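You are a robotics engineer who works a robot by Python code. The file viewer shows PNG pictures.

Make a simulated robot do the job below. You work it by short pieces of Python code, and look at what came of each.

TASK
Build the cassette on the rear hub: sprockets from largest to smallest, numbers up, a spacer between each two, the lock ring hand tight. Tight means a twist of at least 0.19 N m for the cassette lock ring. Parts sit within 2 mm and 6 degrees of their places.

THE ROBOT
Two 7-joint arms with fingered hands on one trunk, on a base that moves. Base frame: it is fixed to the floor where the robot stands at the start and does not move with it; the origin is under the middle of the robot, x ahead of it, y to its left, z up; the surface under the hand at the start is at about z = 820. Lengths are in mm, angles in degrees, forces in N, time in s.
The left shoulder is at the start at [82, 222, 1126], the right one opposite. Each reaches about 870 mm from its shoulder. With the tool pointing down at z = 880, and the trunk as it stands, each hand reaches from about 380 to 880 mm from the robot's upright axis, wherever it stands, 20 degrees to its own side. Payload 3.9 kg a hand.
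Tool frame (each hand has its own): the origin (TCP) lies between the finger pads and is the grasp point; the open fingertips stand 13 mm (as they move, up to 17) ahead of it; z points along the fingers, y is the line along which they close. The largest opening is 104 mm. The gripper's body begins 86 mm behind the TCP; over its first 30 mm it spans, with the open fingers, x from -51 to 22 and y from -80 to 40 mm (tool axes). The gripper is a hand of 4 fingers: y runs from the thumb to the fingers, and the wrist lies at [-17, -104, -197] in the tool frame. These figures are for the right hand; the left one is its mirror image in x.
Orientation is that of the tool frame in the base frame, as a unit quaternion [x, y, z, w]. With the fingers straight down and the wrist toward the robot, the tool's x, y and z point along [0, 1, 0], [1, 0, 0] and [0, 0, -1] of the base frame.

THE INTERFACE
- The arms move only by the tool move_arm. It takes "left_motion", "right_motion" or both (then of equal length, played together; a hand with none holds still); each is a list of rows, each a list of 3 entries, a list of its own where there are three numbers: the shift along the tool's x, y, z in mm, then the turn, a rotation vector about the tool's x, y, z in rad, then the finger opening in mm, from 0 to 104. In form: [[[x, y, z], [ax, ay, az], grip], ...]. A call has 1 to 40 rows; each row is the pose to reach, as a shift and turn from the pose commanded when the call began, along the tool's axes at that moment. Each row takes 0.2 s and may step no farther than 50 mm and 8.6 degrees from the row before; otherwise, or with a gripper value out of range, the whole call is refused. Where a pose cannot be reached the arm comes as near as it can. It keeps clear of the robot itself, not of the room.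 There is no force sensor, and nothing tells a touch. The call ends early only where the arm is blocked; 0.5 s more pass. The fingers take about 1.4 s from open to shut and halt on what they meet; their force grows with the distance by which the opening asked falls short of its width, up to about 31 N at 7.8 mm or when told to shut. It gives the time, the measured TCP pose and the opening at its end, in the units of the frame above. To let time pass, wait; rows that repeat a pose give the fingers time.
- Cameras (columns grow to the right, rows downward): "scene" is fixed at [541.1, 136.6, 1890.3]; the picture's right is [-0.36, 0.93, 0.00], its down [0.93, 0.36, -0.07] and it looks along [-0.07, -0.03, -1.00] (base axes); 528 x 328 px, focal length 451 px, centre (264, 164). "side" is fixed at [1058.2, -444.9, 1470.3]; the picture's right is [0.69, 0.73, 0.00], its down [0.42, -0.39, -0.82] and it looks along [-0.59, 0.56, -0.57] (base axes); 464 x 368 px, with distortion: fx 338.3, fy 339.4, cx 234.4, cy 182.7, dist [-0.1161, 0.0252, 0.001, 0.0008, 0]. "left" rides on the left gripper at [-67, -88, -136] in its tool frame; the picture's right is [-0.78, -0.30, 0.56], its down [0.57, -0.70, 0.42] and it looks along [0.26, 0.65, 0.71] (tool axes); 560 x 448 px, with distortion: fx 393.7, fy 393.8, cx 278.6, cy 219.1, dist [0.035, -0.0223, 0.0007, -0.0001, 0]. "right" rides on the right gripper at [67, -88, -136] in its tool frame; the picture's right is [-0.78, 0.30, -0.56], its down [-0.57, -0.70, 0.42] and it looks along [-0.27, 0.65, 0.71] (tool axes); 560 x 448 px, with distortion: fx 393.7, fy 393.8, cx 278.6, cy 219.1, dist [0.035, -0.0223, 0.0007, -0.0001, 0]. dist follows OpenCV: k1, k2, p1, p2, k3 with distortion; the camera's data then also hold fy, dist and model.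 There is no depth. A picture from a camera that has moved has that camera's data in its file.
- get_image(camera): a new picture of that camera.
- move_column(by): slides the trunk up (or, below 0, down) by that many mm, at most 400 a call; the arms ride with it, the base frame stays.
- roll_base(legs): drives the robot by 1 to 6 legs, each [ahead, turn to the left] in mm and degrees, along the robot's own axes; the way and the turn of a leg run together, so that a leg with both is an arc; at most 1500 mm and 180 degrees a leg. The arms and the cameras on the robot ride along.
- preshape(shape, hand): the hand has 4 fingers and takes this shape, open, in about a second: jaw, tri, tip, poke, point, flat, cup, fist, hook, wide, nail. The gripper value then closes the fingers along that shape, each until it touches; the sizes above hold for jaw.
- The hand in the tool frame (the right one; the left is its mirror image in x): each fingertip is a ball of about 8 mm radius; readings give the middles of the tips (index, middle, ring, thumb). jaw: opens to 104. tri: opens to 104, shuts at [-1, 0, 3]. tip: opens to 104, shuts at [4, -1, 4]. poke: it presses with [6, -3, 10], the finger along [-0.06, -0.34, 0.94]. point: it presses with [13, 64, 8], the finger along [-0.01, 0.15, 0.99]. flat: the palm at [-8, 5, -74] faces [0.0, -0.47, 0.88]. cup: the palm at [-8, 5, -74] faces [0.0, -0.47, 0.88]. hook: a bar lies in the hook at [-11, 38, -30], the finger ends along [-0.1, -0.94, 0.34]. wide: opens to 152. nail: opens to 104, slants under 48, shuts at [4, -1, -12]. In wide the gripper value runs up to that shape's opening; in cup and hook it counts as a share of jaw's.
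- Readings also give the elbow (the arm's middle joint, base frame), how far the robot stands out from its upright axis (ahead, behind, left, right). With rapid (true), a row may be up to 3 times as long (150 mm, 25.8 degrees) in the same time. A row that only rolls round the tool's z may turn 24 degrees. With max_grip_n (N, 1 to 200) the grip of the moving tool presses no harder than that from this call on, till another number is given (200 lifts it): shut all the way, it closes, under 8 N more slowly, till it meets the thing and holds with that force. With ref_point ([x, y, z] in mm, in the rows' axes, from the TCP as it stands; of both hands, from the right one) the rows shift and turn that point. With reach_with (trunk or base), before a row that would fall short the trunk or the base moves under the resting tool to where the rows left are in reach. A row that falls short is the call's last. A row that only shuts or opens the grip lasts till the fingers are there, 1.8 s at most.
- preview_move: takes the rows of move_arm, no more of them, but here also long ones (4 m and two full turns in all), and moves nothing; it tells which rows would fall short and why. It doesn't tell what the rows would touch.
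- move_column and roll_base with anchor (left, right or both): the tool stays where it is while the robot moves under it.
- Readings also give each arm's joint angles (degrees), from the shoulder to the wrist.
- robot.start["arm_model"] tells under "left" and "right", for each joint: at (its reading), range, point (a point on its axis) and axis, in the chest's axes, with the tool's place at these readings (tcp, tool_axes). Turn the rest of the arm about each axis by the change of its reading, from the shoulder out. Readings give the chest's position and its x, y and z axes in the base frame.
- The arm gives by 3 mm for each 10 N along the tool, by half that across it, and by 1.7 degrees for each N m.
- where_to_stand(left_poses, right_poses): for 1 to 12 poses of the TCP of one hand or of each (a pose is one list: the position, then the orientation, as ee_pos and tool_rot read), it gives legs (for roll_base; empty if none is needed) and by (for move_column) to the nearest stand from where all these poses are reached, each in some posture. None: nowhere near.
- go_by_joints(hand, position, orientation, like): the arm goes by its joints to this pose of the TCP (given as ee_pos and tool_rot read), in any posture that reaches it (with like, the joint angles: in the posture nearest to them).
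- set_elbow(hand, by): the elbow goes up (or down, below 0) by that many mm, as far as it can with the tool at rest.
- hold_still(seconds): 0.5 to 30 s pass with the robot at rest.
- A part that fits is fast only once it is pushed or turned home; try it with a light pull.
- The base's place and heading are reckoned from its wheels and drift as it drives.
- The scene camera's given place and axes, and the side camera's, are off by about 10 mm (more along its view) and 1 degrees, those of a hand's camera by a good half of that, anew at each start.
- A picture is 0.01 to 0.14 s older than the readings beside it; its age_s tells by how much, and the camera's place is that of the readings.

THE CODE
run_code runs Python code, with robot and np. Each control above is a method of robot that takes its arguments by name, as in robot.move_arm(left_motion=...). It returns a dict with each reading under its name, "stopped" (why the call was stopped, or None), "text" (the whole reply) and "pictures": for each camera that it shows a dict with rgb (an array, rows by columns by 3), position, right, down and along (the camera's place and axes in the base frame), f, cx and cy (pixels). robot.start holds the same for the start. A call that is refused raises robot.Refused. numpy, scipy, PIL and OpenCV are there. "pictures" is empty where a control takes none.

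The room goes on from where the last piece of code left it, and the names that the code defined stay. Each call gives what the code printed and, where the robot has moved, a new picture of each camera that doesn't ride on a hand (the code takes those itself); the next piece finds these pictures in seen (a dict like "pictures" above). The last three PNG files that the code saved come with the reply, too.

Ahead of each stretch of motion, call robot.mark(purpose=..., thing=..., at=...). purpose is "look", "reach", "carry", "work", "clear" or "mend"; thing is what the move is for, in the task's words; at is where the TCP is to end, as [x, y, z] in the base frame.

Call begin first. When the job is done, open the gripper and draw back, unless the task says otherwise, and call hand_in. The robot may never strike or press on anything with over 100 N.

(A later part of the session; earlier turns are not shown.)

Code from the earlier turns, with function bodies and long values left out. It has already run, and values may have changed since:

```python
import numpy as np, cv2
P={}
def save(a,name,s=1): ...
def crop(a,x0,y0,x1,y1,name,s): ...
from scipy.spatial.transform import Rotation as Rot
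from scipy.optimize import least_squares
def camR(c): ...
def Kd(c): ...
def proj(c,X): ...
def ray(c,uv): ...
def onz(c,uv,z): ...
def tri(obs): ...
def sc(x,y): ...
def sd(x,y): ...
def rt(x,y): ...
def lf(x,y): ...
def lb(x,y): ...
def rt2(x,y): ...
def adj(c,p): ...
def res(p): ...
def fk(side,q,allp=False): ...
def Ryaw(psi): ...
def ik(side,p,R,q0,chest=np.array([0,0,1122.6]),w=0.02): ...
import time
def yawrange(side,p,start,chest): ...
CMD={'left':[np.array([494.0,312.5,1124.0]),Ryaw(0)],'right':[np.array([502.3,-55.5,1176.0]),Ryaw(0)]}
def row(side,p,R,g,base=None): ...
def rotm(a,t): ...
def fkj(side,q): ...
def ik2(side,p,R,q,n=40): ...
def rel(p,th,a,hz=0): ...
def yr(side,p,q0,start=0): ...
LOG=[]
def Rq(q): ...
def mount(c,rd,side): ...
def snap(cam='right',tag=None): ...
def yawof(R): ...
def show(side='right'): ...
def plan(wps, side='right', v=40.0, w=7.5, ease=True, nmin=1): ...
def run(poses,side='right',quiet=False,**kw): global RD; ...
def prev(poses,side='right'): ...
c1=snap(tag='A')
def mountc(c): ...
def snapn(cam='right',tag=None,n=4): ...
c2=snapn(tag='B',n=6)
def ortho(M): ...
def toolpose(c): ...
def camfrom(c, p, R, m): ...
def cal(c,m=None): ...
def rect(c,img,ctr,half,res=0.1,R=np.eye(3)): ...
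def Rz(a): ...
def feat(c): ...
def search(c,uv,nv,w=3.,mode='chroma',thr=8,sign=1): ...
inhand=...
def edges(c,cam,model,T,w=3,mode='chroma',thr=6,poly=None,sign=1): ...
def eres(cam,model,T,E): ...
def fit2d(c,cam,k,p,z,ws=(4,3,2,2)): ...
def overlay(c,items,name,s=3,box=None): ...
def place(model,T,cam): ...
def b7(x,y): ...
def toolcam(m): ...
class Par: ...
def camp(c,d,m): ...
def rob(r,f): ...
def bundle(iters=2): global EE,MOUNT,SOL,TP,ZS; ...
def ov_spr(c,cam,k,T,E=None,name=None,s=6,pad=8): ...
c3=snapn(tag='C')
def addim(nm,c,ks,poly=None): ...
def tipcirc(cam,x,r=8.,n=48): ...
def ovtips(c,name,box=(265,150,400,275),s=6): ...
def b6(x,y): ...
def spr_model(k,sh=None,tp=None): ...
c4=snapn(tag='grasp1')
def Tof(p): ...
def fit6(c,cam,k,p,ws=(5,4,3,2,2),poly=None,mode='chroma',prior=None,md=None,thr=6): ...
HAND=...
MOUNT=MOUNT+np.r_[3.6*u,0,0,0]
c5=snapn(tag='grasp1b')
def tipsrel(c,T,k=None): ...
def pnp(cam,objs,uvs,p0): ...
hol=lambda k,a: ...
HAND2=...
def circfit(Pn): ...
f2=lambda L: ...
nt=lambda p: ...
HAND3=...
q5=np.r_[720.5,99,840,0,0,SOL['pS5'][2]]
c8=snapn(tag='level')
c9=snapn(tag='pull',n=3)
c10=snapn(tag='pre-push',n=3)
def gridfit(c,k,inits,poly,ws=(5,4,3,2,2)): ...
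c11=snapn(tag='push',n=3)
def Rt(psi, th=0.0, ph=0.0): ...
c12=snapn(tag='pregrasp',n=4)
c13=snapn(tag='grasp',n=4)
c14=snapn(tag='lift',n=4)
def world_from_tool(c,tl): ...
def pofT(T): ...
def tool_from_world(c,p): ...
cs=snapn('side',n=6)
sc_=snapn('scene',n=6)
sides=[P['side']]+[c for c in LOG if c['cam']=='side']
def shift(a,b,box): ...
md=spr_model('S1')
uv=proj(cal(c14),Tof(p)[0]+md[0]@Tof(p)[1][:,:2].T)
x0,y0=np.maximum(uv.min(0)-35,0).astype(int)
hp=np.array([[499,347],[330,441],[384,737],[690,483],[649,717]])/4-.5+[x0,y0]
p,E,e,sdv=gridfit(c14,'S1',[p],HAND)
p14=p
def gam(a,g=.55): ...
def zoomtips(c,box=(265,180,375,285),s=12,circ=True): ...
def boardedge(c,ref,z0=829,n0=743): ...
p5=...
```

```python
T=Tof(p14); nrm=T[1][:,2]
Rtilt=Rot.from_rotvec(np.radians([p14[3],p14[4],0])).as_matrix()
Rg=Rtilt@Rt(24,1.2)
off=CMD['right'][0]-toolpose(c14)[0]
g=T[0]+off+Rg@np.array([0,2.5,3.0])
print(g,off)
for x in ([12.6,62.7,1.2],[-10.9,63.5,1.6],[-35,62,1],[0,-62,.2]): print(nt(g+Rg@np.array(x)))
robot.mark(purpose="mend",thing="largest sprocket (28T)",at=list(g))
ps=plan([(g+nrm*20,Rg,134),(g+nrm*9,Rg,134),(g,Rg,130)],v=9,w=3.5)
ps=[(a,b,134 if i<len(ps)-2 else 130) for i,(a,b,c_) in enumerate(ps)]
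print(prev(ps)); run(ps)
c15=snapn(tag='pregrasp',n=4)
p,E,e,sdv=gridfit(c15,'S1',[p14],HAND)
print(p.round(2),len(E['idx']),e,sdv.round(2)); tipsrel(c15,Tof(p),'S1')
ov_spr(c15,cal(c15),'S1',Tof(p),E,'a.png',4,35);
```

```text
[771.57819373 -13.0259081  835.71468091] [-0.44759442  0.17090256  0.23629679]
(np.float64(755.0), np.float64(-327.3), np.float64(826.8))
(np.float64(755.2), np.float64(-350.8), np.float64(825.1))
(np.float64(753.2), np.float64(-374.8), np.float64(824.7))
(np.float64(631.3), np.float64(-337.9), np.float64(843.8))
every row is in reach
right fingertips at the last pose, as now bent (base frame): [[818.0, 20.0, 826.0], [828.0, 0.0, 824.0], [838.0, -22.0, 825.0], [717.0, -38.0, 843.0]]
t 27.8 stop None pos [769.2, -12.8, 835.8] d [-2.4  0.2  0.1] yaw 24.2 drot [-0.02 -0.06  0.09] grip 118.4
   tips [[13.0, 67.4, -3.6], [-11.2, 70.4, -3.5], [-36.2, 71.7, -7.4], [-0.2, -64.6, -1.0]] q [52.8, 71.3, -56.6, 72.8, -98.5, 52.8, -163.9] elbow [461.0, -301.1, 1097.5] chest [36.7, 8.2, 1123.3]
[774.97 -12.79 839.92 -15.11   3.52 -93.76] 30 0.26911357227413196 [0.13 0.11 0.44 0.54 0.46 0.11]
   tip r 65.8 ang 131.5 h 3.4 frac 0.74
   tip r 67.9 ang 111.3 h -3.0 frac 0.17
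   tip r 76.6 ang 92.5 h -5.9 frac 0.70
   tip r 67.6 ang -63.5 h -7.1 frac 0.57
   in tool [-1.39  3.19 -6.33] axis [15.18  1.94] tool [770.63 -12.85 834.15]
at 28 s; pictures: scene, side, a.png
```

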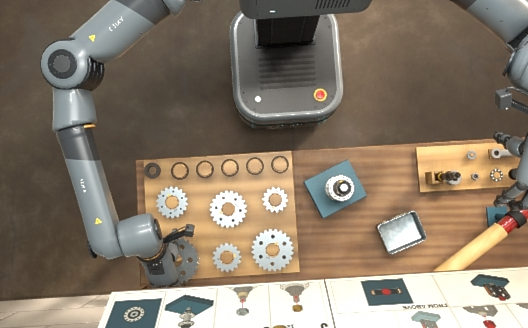

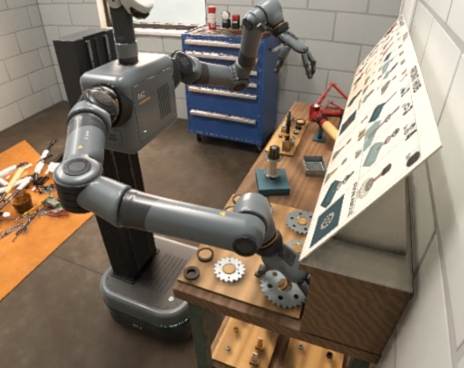

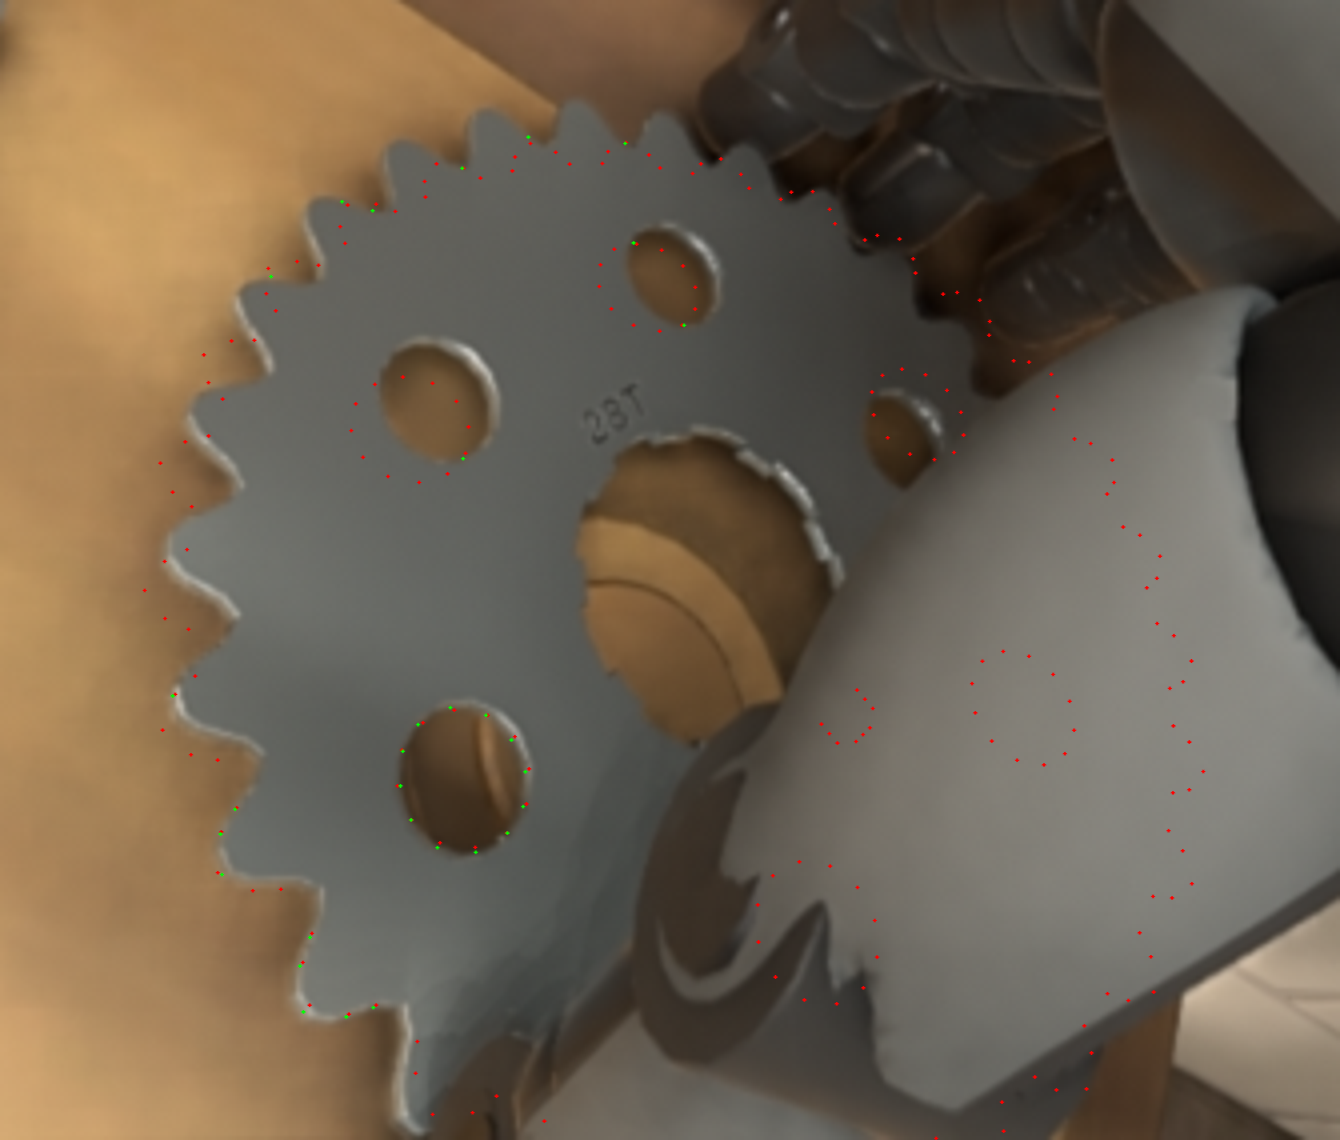

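```python
md=spr_model('S1'); uv=proj(cal(c15),Tof(p)[0]+md[0]@Tof(p)[1][:,:2].T); x0,y0=np.maximum(uv.min(0)-35,0).astype(int)
hp=np.array([[675,276],[439,400],[466,778],[905,440]])/4-.5+[x0,y0]
p,e=pnp(cal(c15),[hol('S1',a) for a in (150,210,270,90)],hp,p14); print(p,e)
p,E,e,sdv=gridfit(c15,'S1',[p],HAND)
print(p.round(2),len(E['idx']),e,sdv.round(2)); tipsrel(c15,Tof(p),'S1'); p15=p
ov_spr(c15,cal(c15),'S1',Tof(p),E,'a.png',4,35);
save(zoomtips(c15,(265,160,385,275),10),'b.png')
p5=fit6(c15,cal(c15),'S5',np.r_[723,99,838,0,0,125],prior=(q5,np.array([5,5,5,.1,.1,1]))); print(p5[0].round(2),p5[2].round(2),len(p5[1]['idx']))
cs=snapn('side',n=4); crop(cs['rgb'],230,230,330,320,'c.png',10)
```

```text
[774.22900103 -13.81356078 838.77025755  -0.88213127   6.62468327 -95.89266599] 0.26240258194798116
[773.97 -13.88 839.21  -0.73   7.4  -96.05] 86 0.29582626051679284 [0.08 0.03 0.18 0.15 0.12 0.05]
   tip r 67.2 ang 133.1 h -2.3 frac 0.86
   tip r 69.1 ang 112.6 h -2.7 frac 0.26
   tip r 77.7 ang 94.1 h 0.8 frac 0.83
   tip r 66.6 ang -61.4 h -3.8 frac 0.73
   in tool [-2.02  1.93 -5.48] axis [ 0.73 -0.54] tool [770.63 -12.85 834.15]
[721.82  98.75 837.85  -0.05  -0.01 125.12] 0.21 40
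at 28 s; pictures: a.png, b.png, c.png
```

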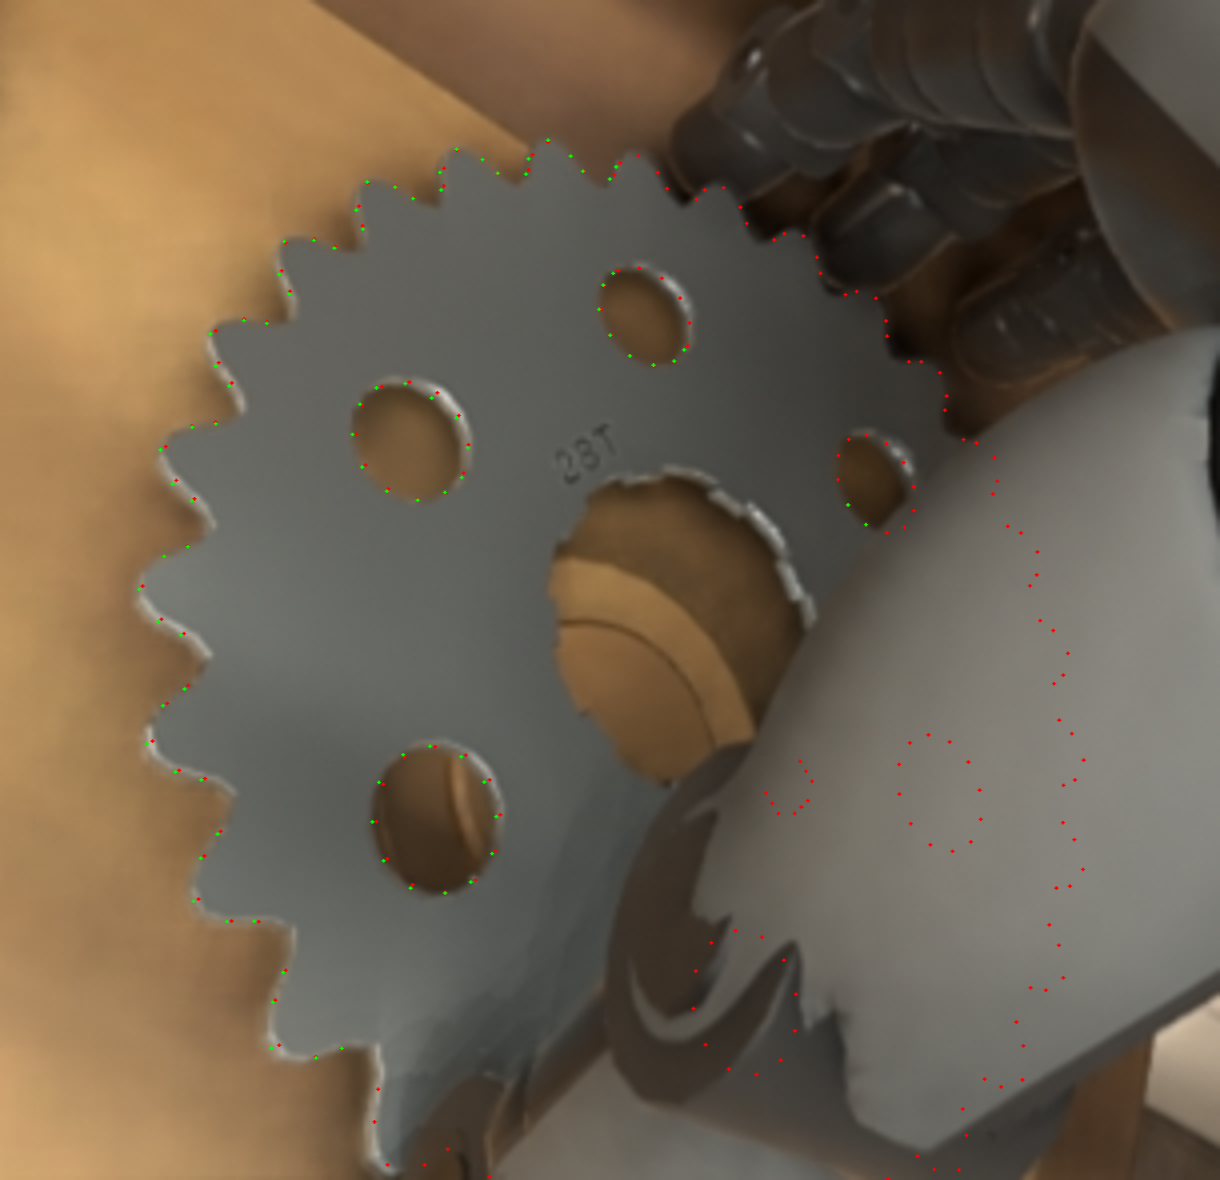

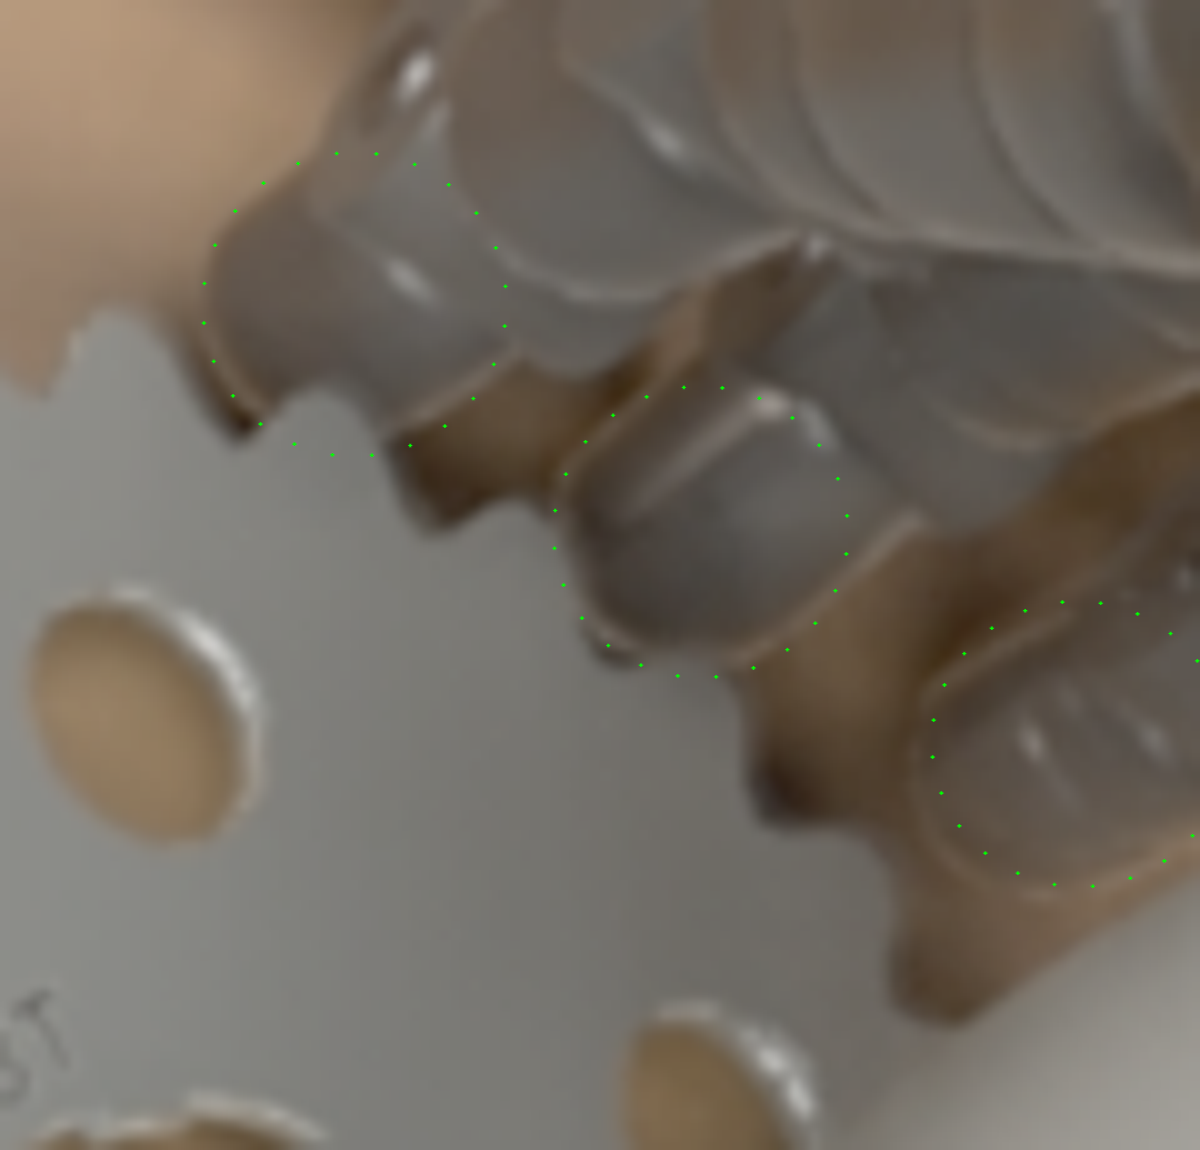

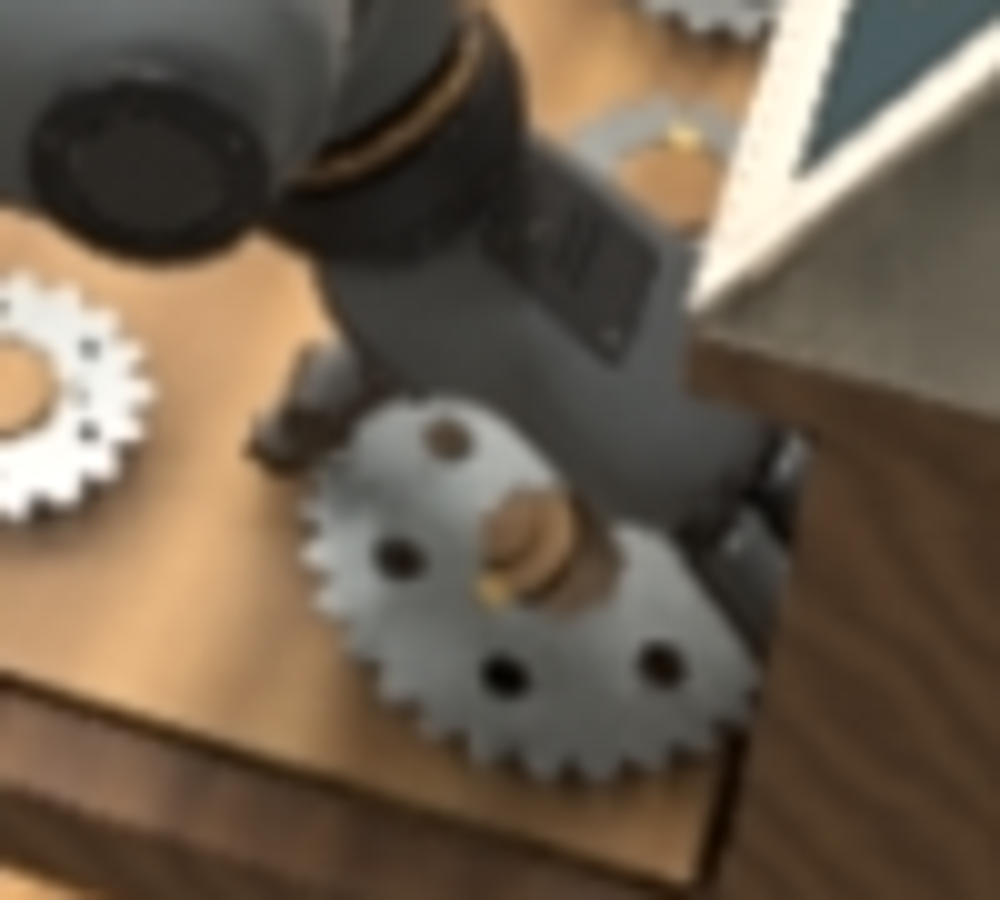

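```python
run([(g,Rg,103)],max_grip_n=15)
time.sleep(.5)
c16=snapn(tag='grasp',n=4)
p,E,e,sdv=gridfit(c16,'S1',[p15+[0,0,dz,0,dt,0] for dz in (0,3,6) for dt in (-4,0,4)],HAND)
print(p.round(2),len(E['idx']),e,sdv.round(2)); tipsrel(c16,Tof(p),'S1'); p16=p
ov_spr(c16,cal(c16),'S1',Tof(p),E,'a.png',4,35);
save(zoomtips(c16,(265,160,385,275),10),'b.png')
```

```text
t 29.2 stop None pos [769.8, -12.8, 838.9] d [-1.8  0.2  3.2] yaw 24.2 drot [ 0.3  -0.4   0.06] grip 109.3
   tips [[13.1, 61.7, 1.8], [-11.2, 63.1, 1.4], [-35.1, 56.7, 1.1], [-1.2, -61.8, -0.5]] q [52.9, 71.4, -56.4, 72.9, -98.4, 52.7, -163.9] elbow [462.4, -299.8, 1103.2] chest [36.6, 8.6, 1123.3]
[774.67 -14.66 839.57  -1.62   9.32 -96.24] 92 0.27476061415952036 [0.08 0.03 0.17 0.13 0.11 0.05]
   tip r 62.5 ang 135.8 h -0.8 frac 0.07
   tip r 62.2 ang 113.3 h -0.7 frac 0.32
   tip r 63.7 ang 90.6 h -0.9 frac 0.56
   tip r 63.2 ang -61.5 h -2.9 frac 0.73
   in tool [-3.33  1.47 -1.3 ] axis [0.72 1.96] tool [771.81 -12.22 838.65]
at 29 s; pictures: scene, side, a.png, b.png
```

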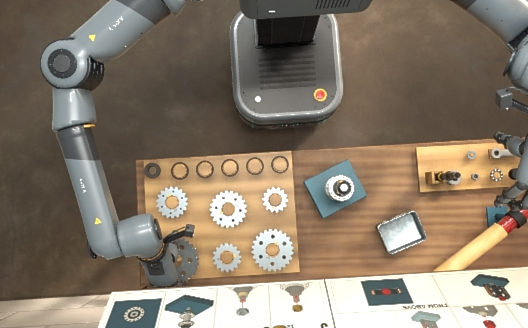

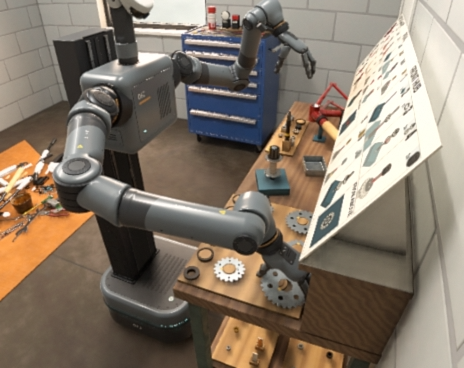

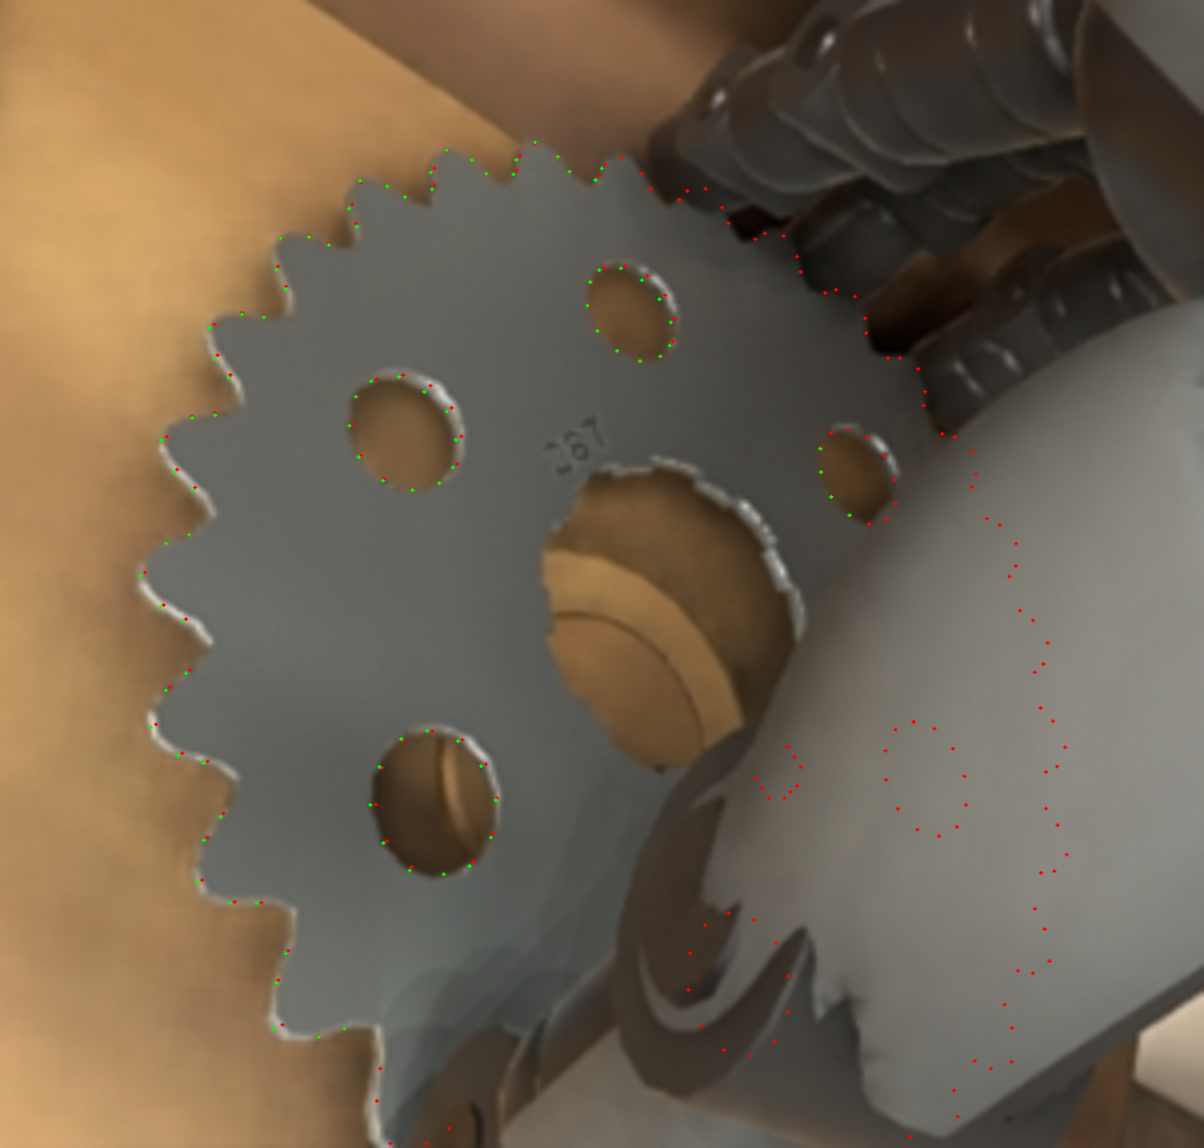

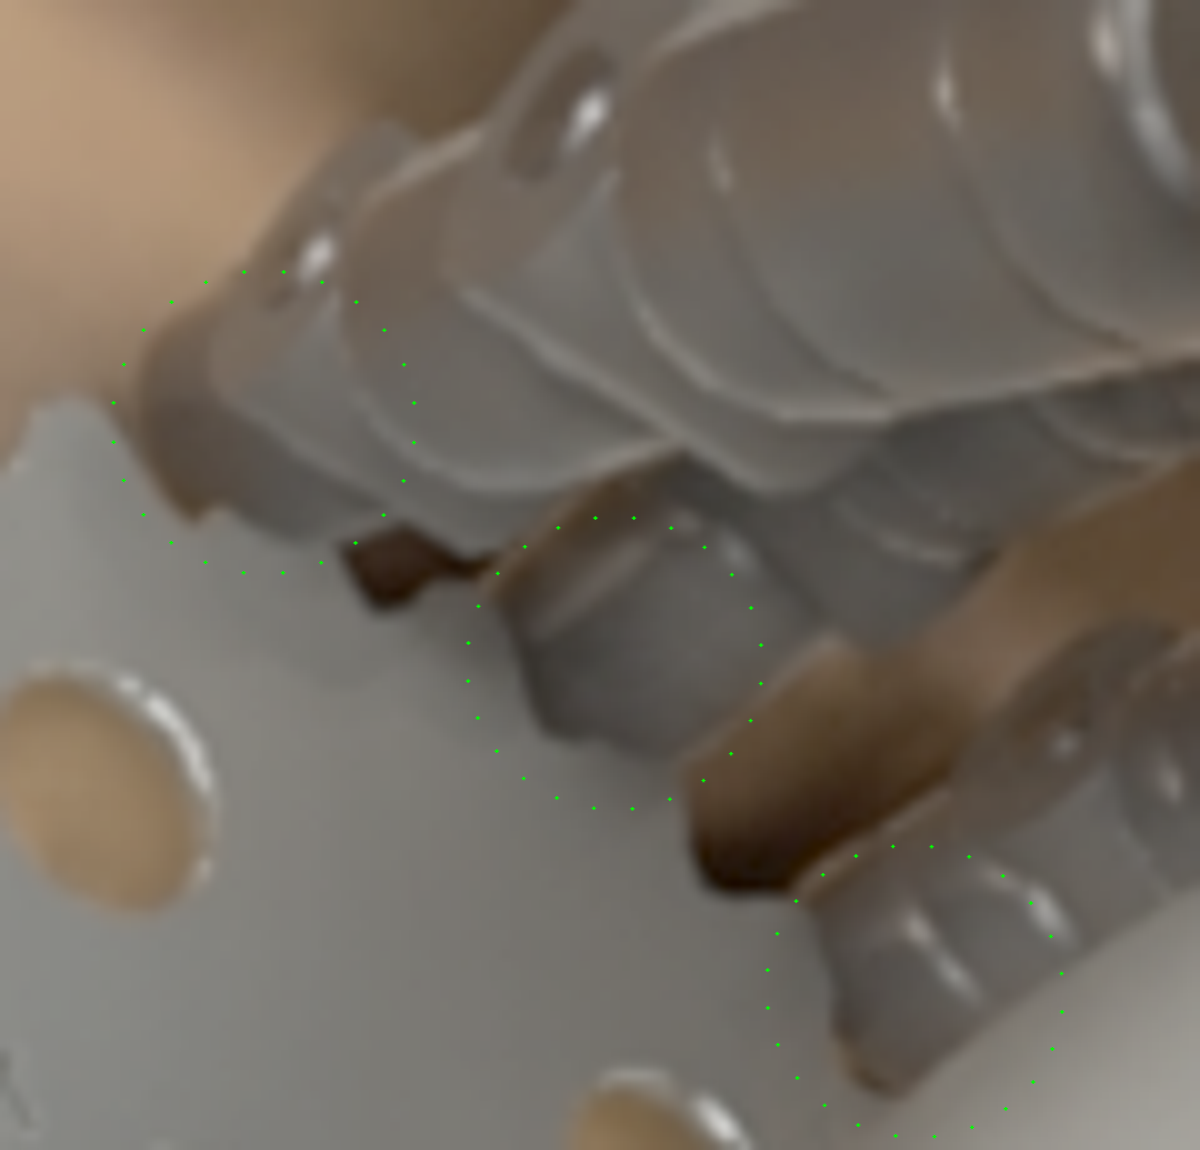

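```python
robot.mark(purpose="carry",thing="largest sprocket (28T)",at=[473,280,975])
TL=tool_from_world(c16,p16)
run([(g+[0,0,dz],Rg,103) for dz in (2,4.5,7.5)])
def inhandfit(k,TL,poly=None,n=3,name='a.png',tag=None,multi=False):
    c=snapn(tag=tag,n=n); q=world_from_tool(c,TL)
    inits=[q] if not multi else [q+[0,0,dz,0,dt,0] for dz in (-3,0,3) for dt in (-3,0,3)]
    p,E,e,sdv=gridfit(c,k,inits,HAND if poly is None else poly)
    print(p.round(2),len(E['idx']),round(e,2),sdv.round(2)); tipsrel(c,Tof(p),k)
    if name: ov_spr(c,cal(c),k,Tof(p),E,name,4,30)
    return c,p,tool_from_world(c,p)
c17,p17,TL=inhandfit('S1',TL,multi=True)
```

```text
t 30.4 stop None pos [771.1, -14.6, 844.9] d [-0.5 -1.6  1.7] yaw 24.2 drot [ 0.17 -0.18  0.07] grip 91.5
   tips [[11.6, 53.3, 3.7], [-11.3, 58.8, 1.6], [-34.3, 54.0, 1.5], [1.0, -48.7, 3.8]] q [53.4, 71.7, -56.2, 72.7, -98.0, 53.6, -164.3] elbow [462.3, -298.4, 1102.3] chest [36.5, 8.4, 1123.4]
[772.4  -16.12 842.33   0.04   4.25 -96.79] 97 0.21 [0.07 0.03 0.16 0.15 0.12 0.04]
   tip r 55.6 ang 136.6 h -3.2 frac 0.13
   tip r 59.6 ang 113.3 h -2.0 frac 0.32
   tip r 62.5 ang 91.2 h -2.1 frac 0.60
   tip r 48.5 ang -64.4 h 3.0 frac 0.50
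   in tool [-3.44 -0.3   3.58] axis [ 1.26 -3.64] tool [771.78 -12.84 846.01]
at 30 s; pictures: scene, side, a.png
```

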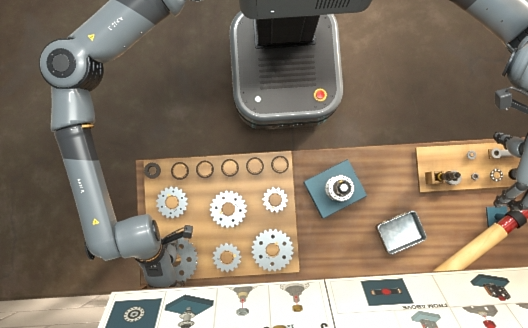

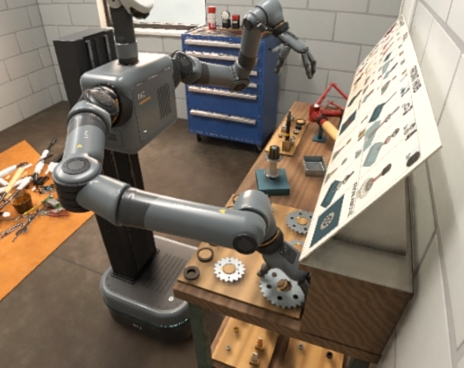

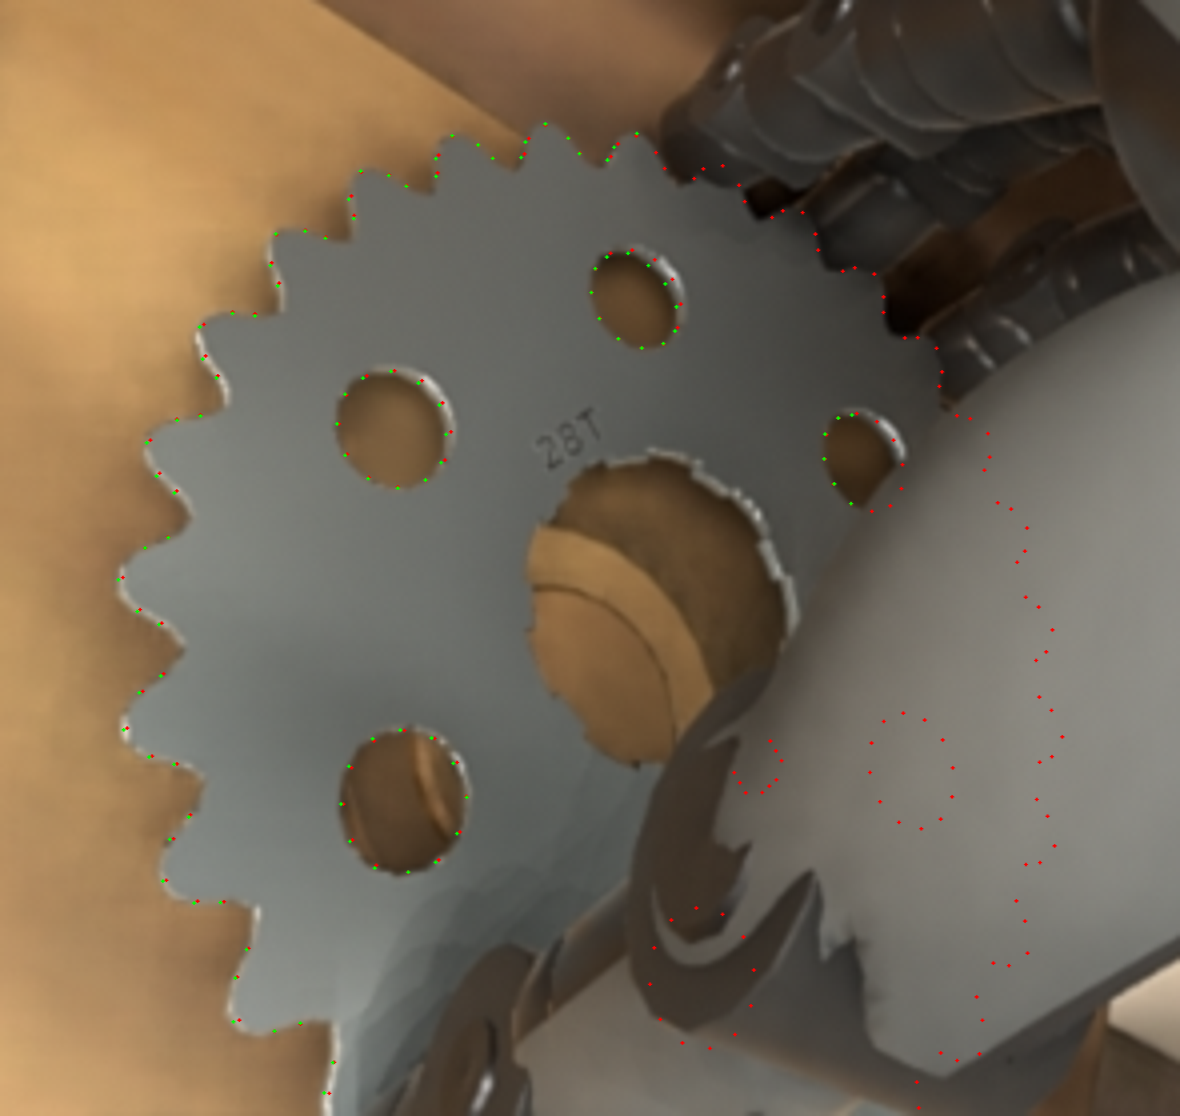

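```python
RD=robot.hold_still(seconds=0.5); show()
c18,p18,TL=inhandfit('S1',TL,multi=True,poly=HAND2)
cs=snapn('side',n=6); crop(cs['rgb'],240,240,320,310,'c.png',14)
save(gam(c18['img'])[280:448,140:380].repeat(1,0),'t.png'); crop(gam(c18['img']),140,280,380,448,'b.png',5)
```

```text
t 30.9 stop None pos [772.1, -13.6, 846.0] d [ 0.5 -0.6  2.8] yaw 24.2 drot [ 0.17 -0.18  0.07] grip 89.5
   tips [[11.7, 49.0, 5.0], [-10.8, 52.5, 4.0], [-34.3, 54.0, 1.5], [-0.4, -46.0, 4.7]] q [53.5, 71.7, -56.2, 72.7, -98.0, 53.7, -164.3] elbow [462.3, -298.4, 1102.3] chest [36.6, 8.5, 1123.3]
[ 764.71  -23.78  844.57    1.96   -3.52 -112.83] 44 0.18 [0.11 0.05 0.6  0.7  0.37 0.1 ]
   tip r 61.4 ang 154.8 h -13.1 frac 0.54
   tip r 62.0 ang 133.5 h -13.8 frac 0.89
   tip r 69.3 ang 113.7 h -12.7 frac 0.35
   tip r 35.3 ang -53.6 h 5.5 frac 0.34
   in tool [ -6.87 -10.89   2.95] axis [  2.6  -11.38] tool [772.18 -13.04 846.43]
at 31 s; pictures: scene, side, c.png, t.png, b.png
```

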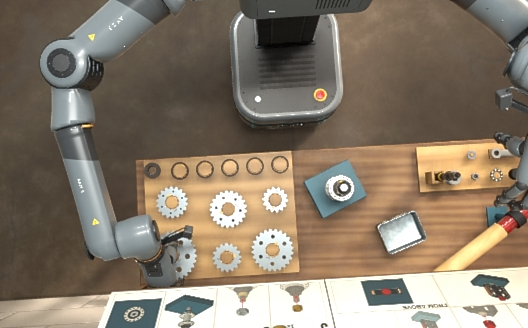

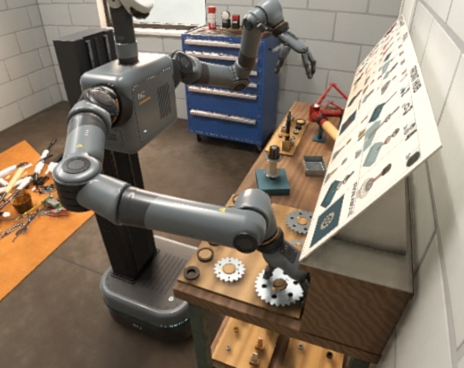

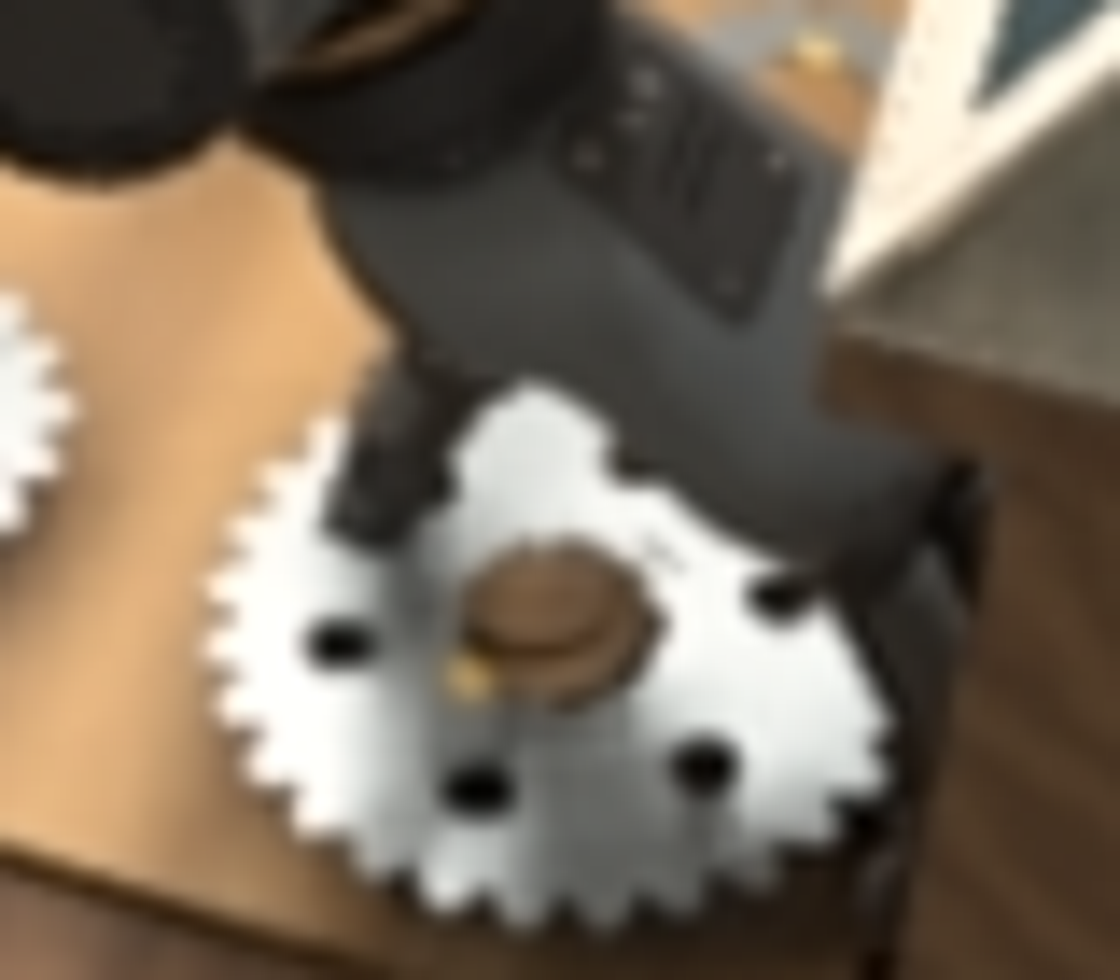

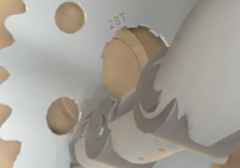

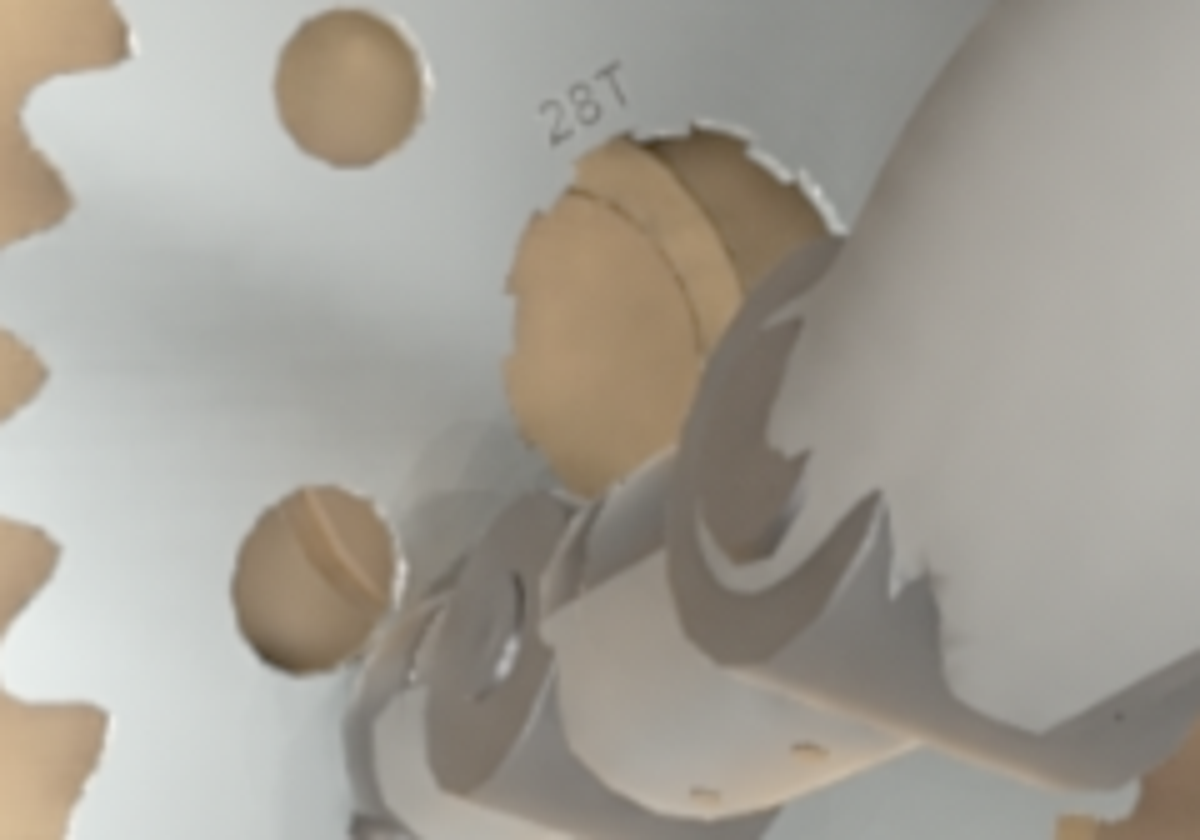

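```python
save(zoomtips(c18,(170,350,300,448),11),'a.png')
p,E,e,sdv=gridfit(c18,'S1',[p18+[0,0,0,0,0,da] for da in (0,12.86,25.7)],HAND2)
print(p.round(2),len(E['idx']),e,sdv.round(2)); tipsrel(c18,Tof(p),'S1'); p18=p
ov_spr(c18,cal(c18),'S1',Tof(p),E,'b.png',4,35);
```

```text
[764.84 -23.7  843.52   3.08  -3.24 -99.86] 72 0.29814023929681466 [0.08 0.03 0.28 0.34 0.22 0.07]
   tip r 61.2 ang 141.6 h -12.6 frac 0.52
   tip r 61.9 ang 120.3 h -12.9 frac 0.86
   tip r 69.3 ang 100.6 h -11.3 frac 0.33
   tip r 35.4 ang -66.7 h 6.6 frac 0.32
   in tool [ -6.91 -10.61   3.96] axis [  1.47 -11.57] tool [772.18 -13.04 846.43]
at 31 s; pictures: a.png, b.png
```

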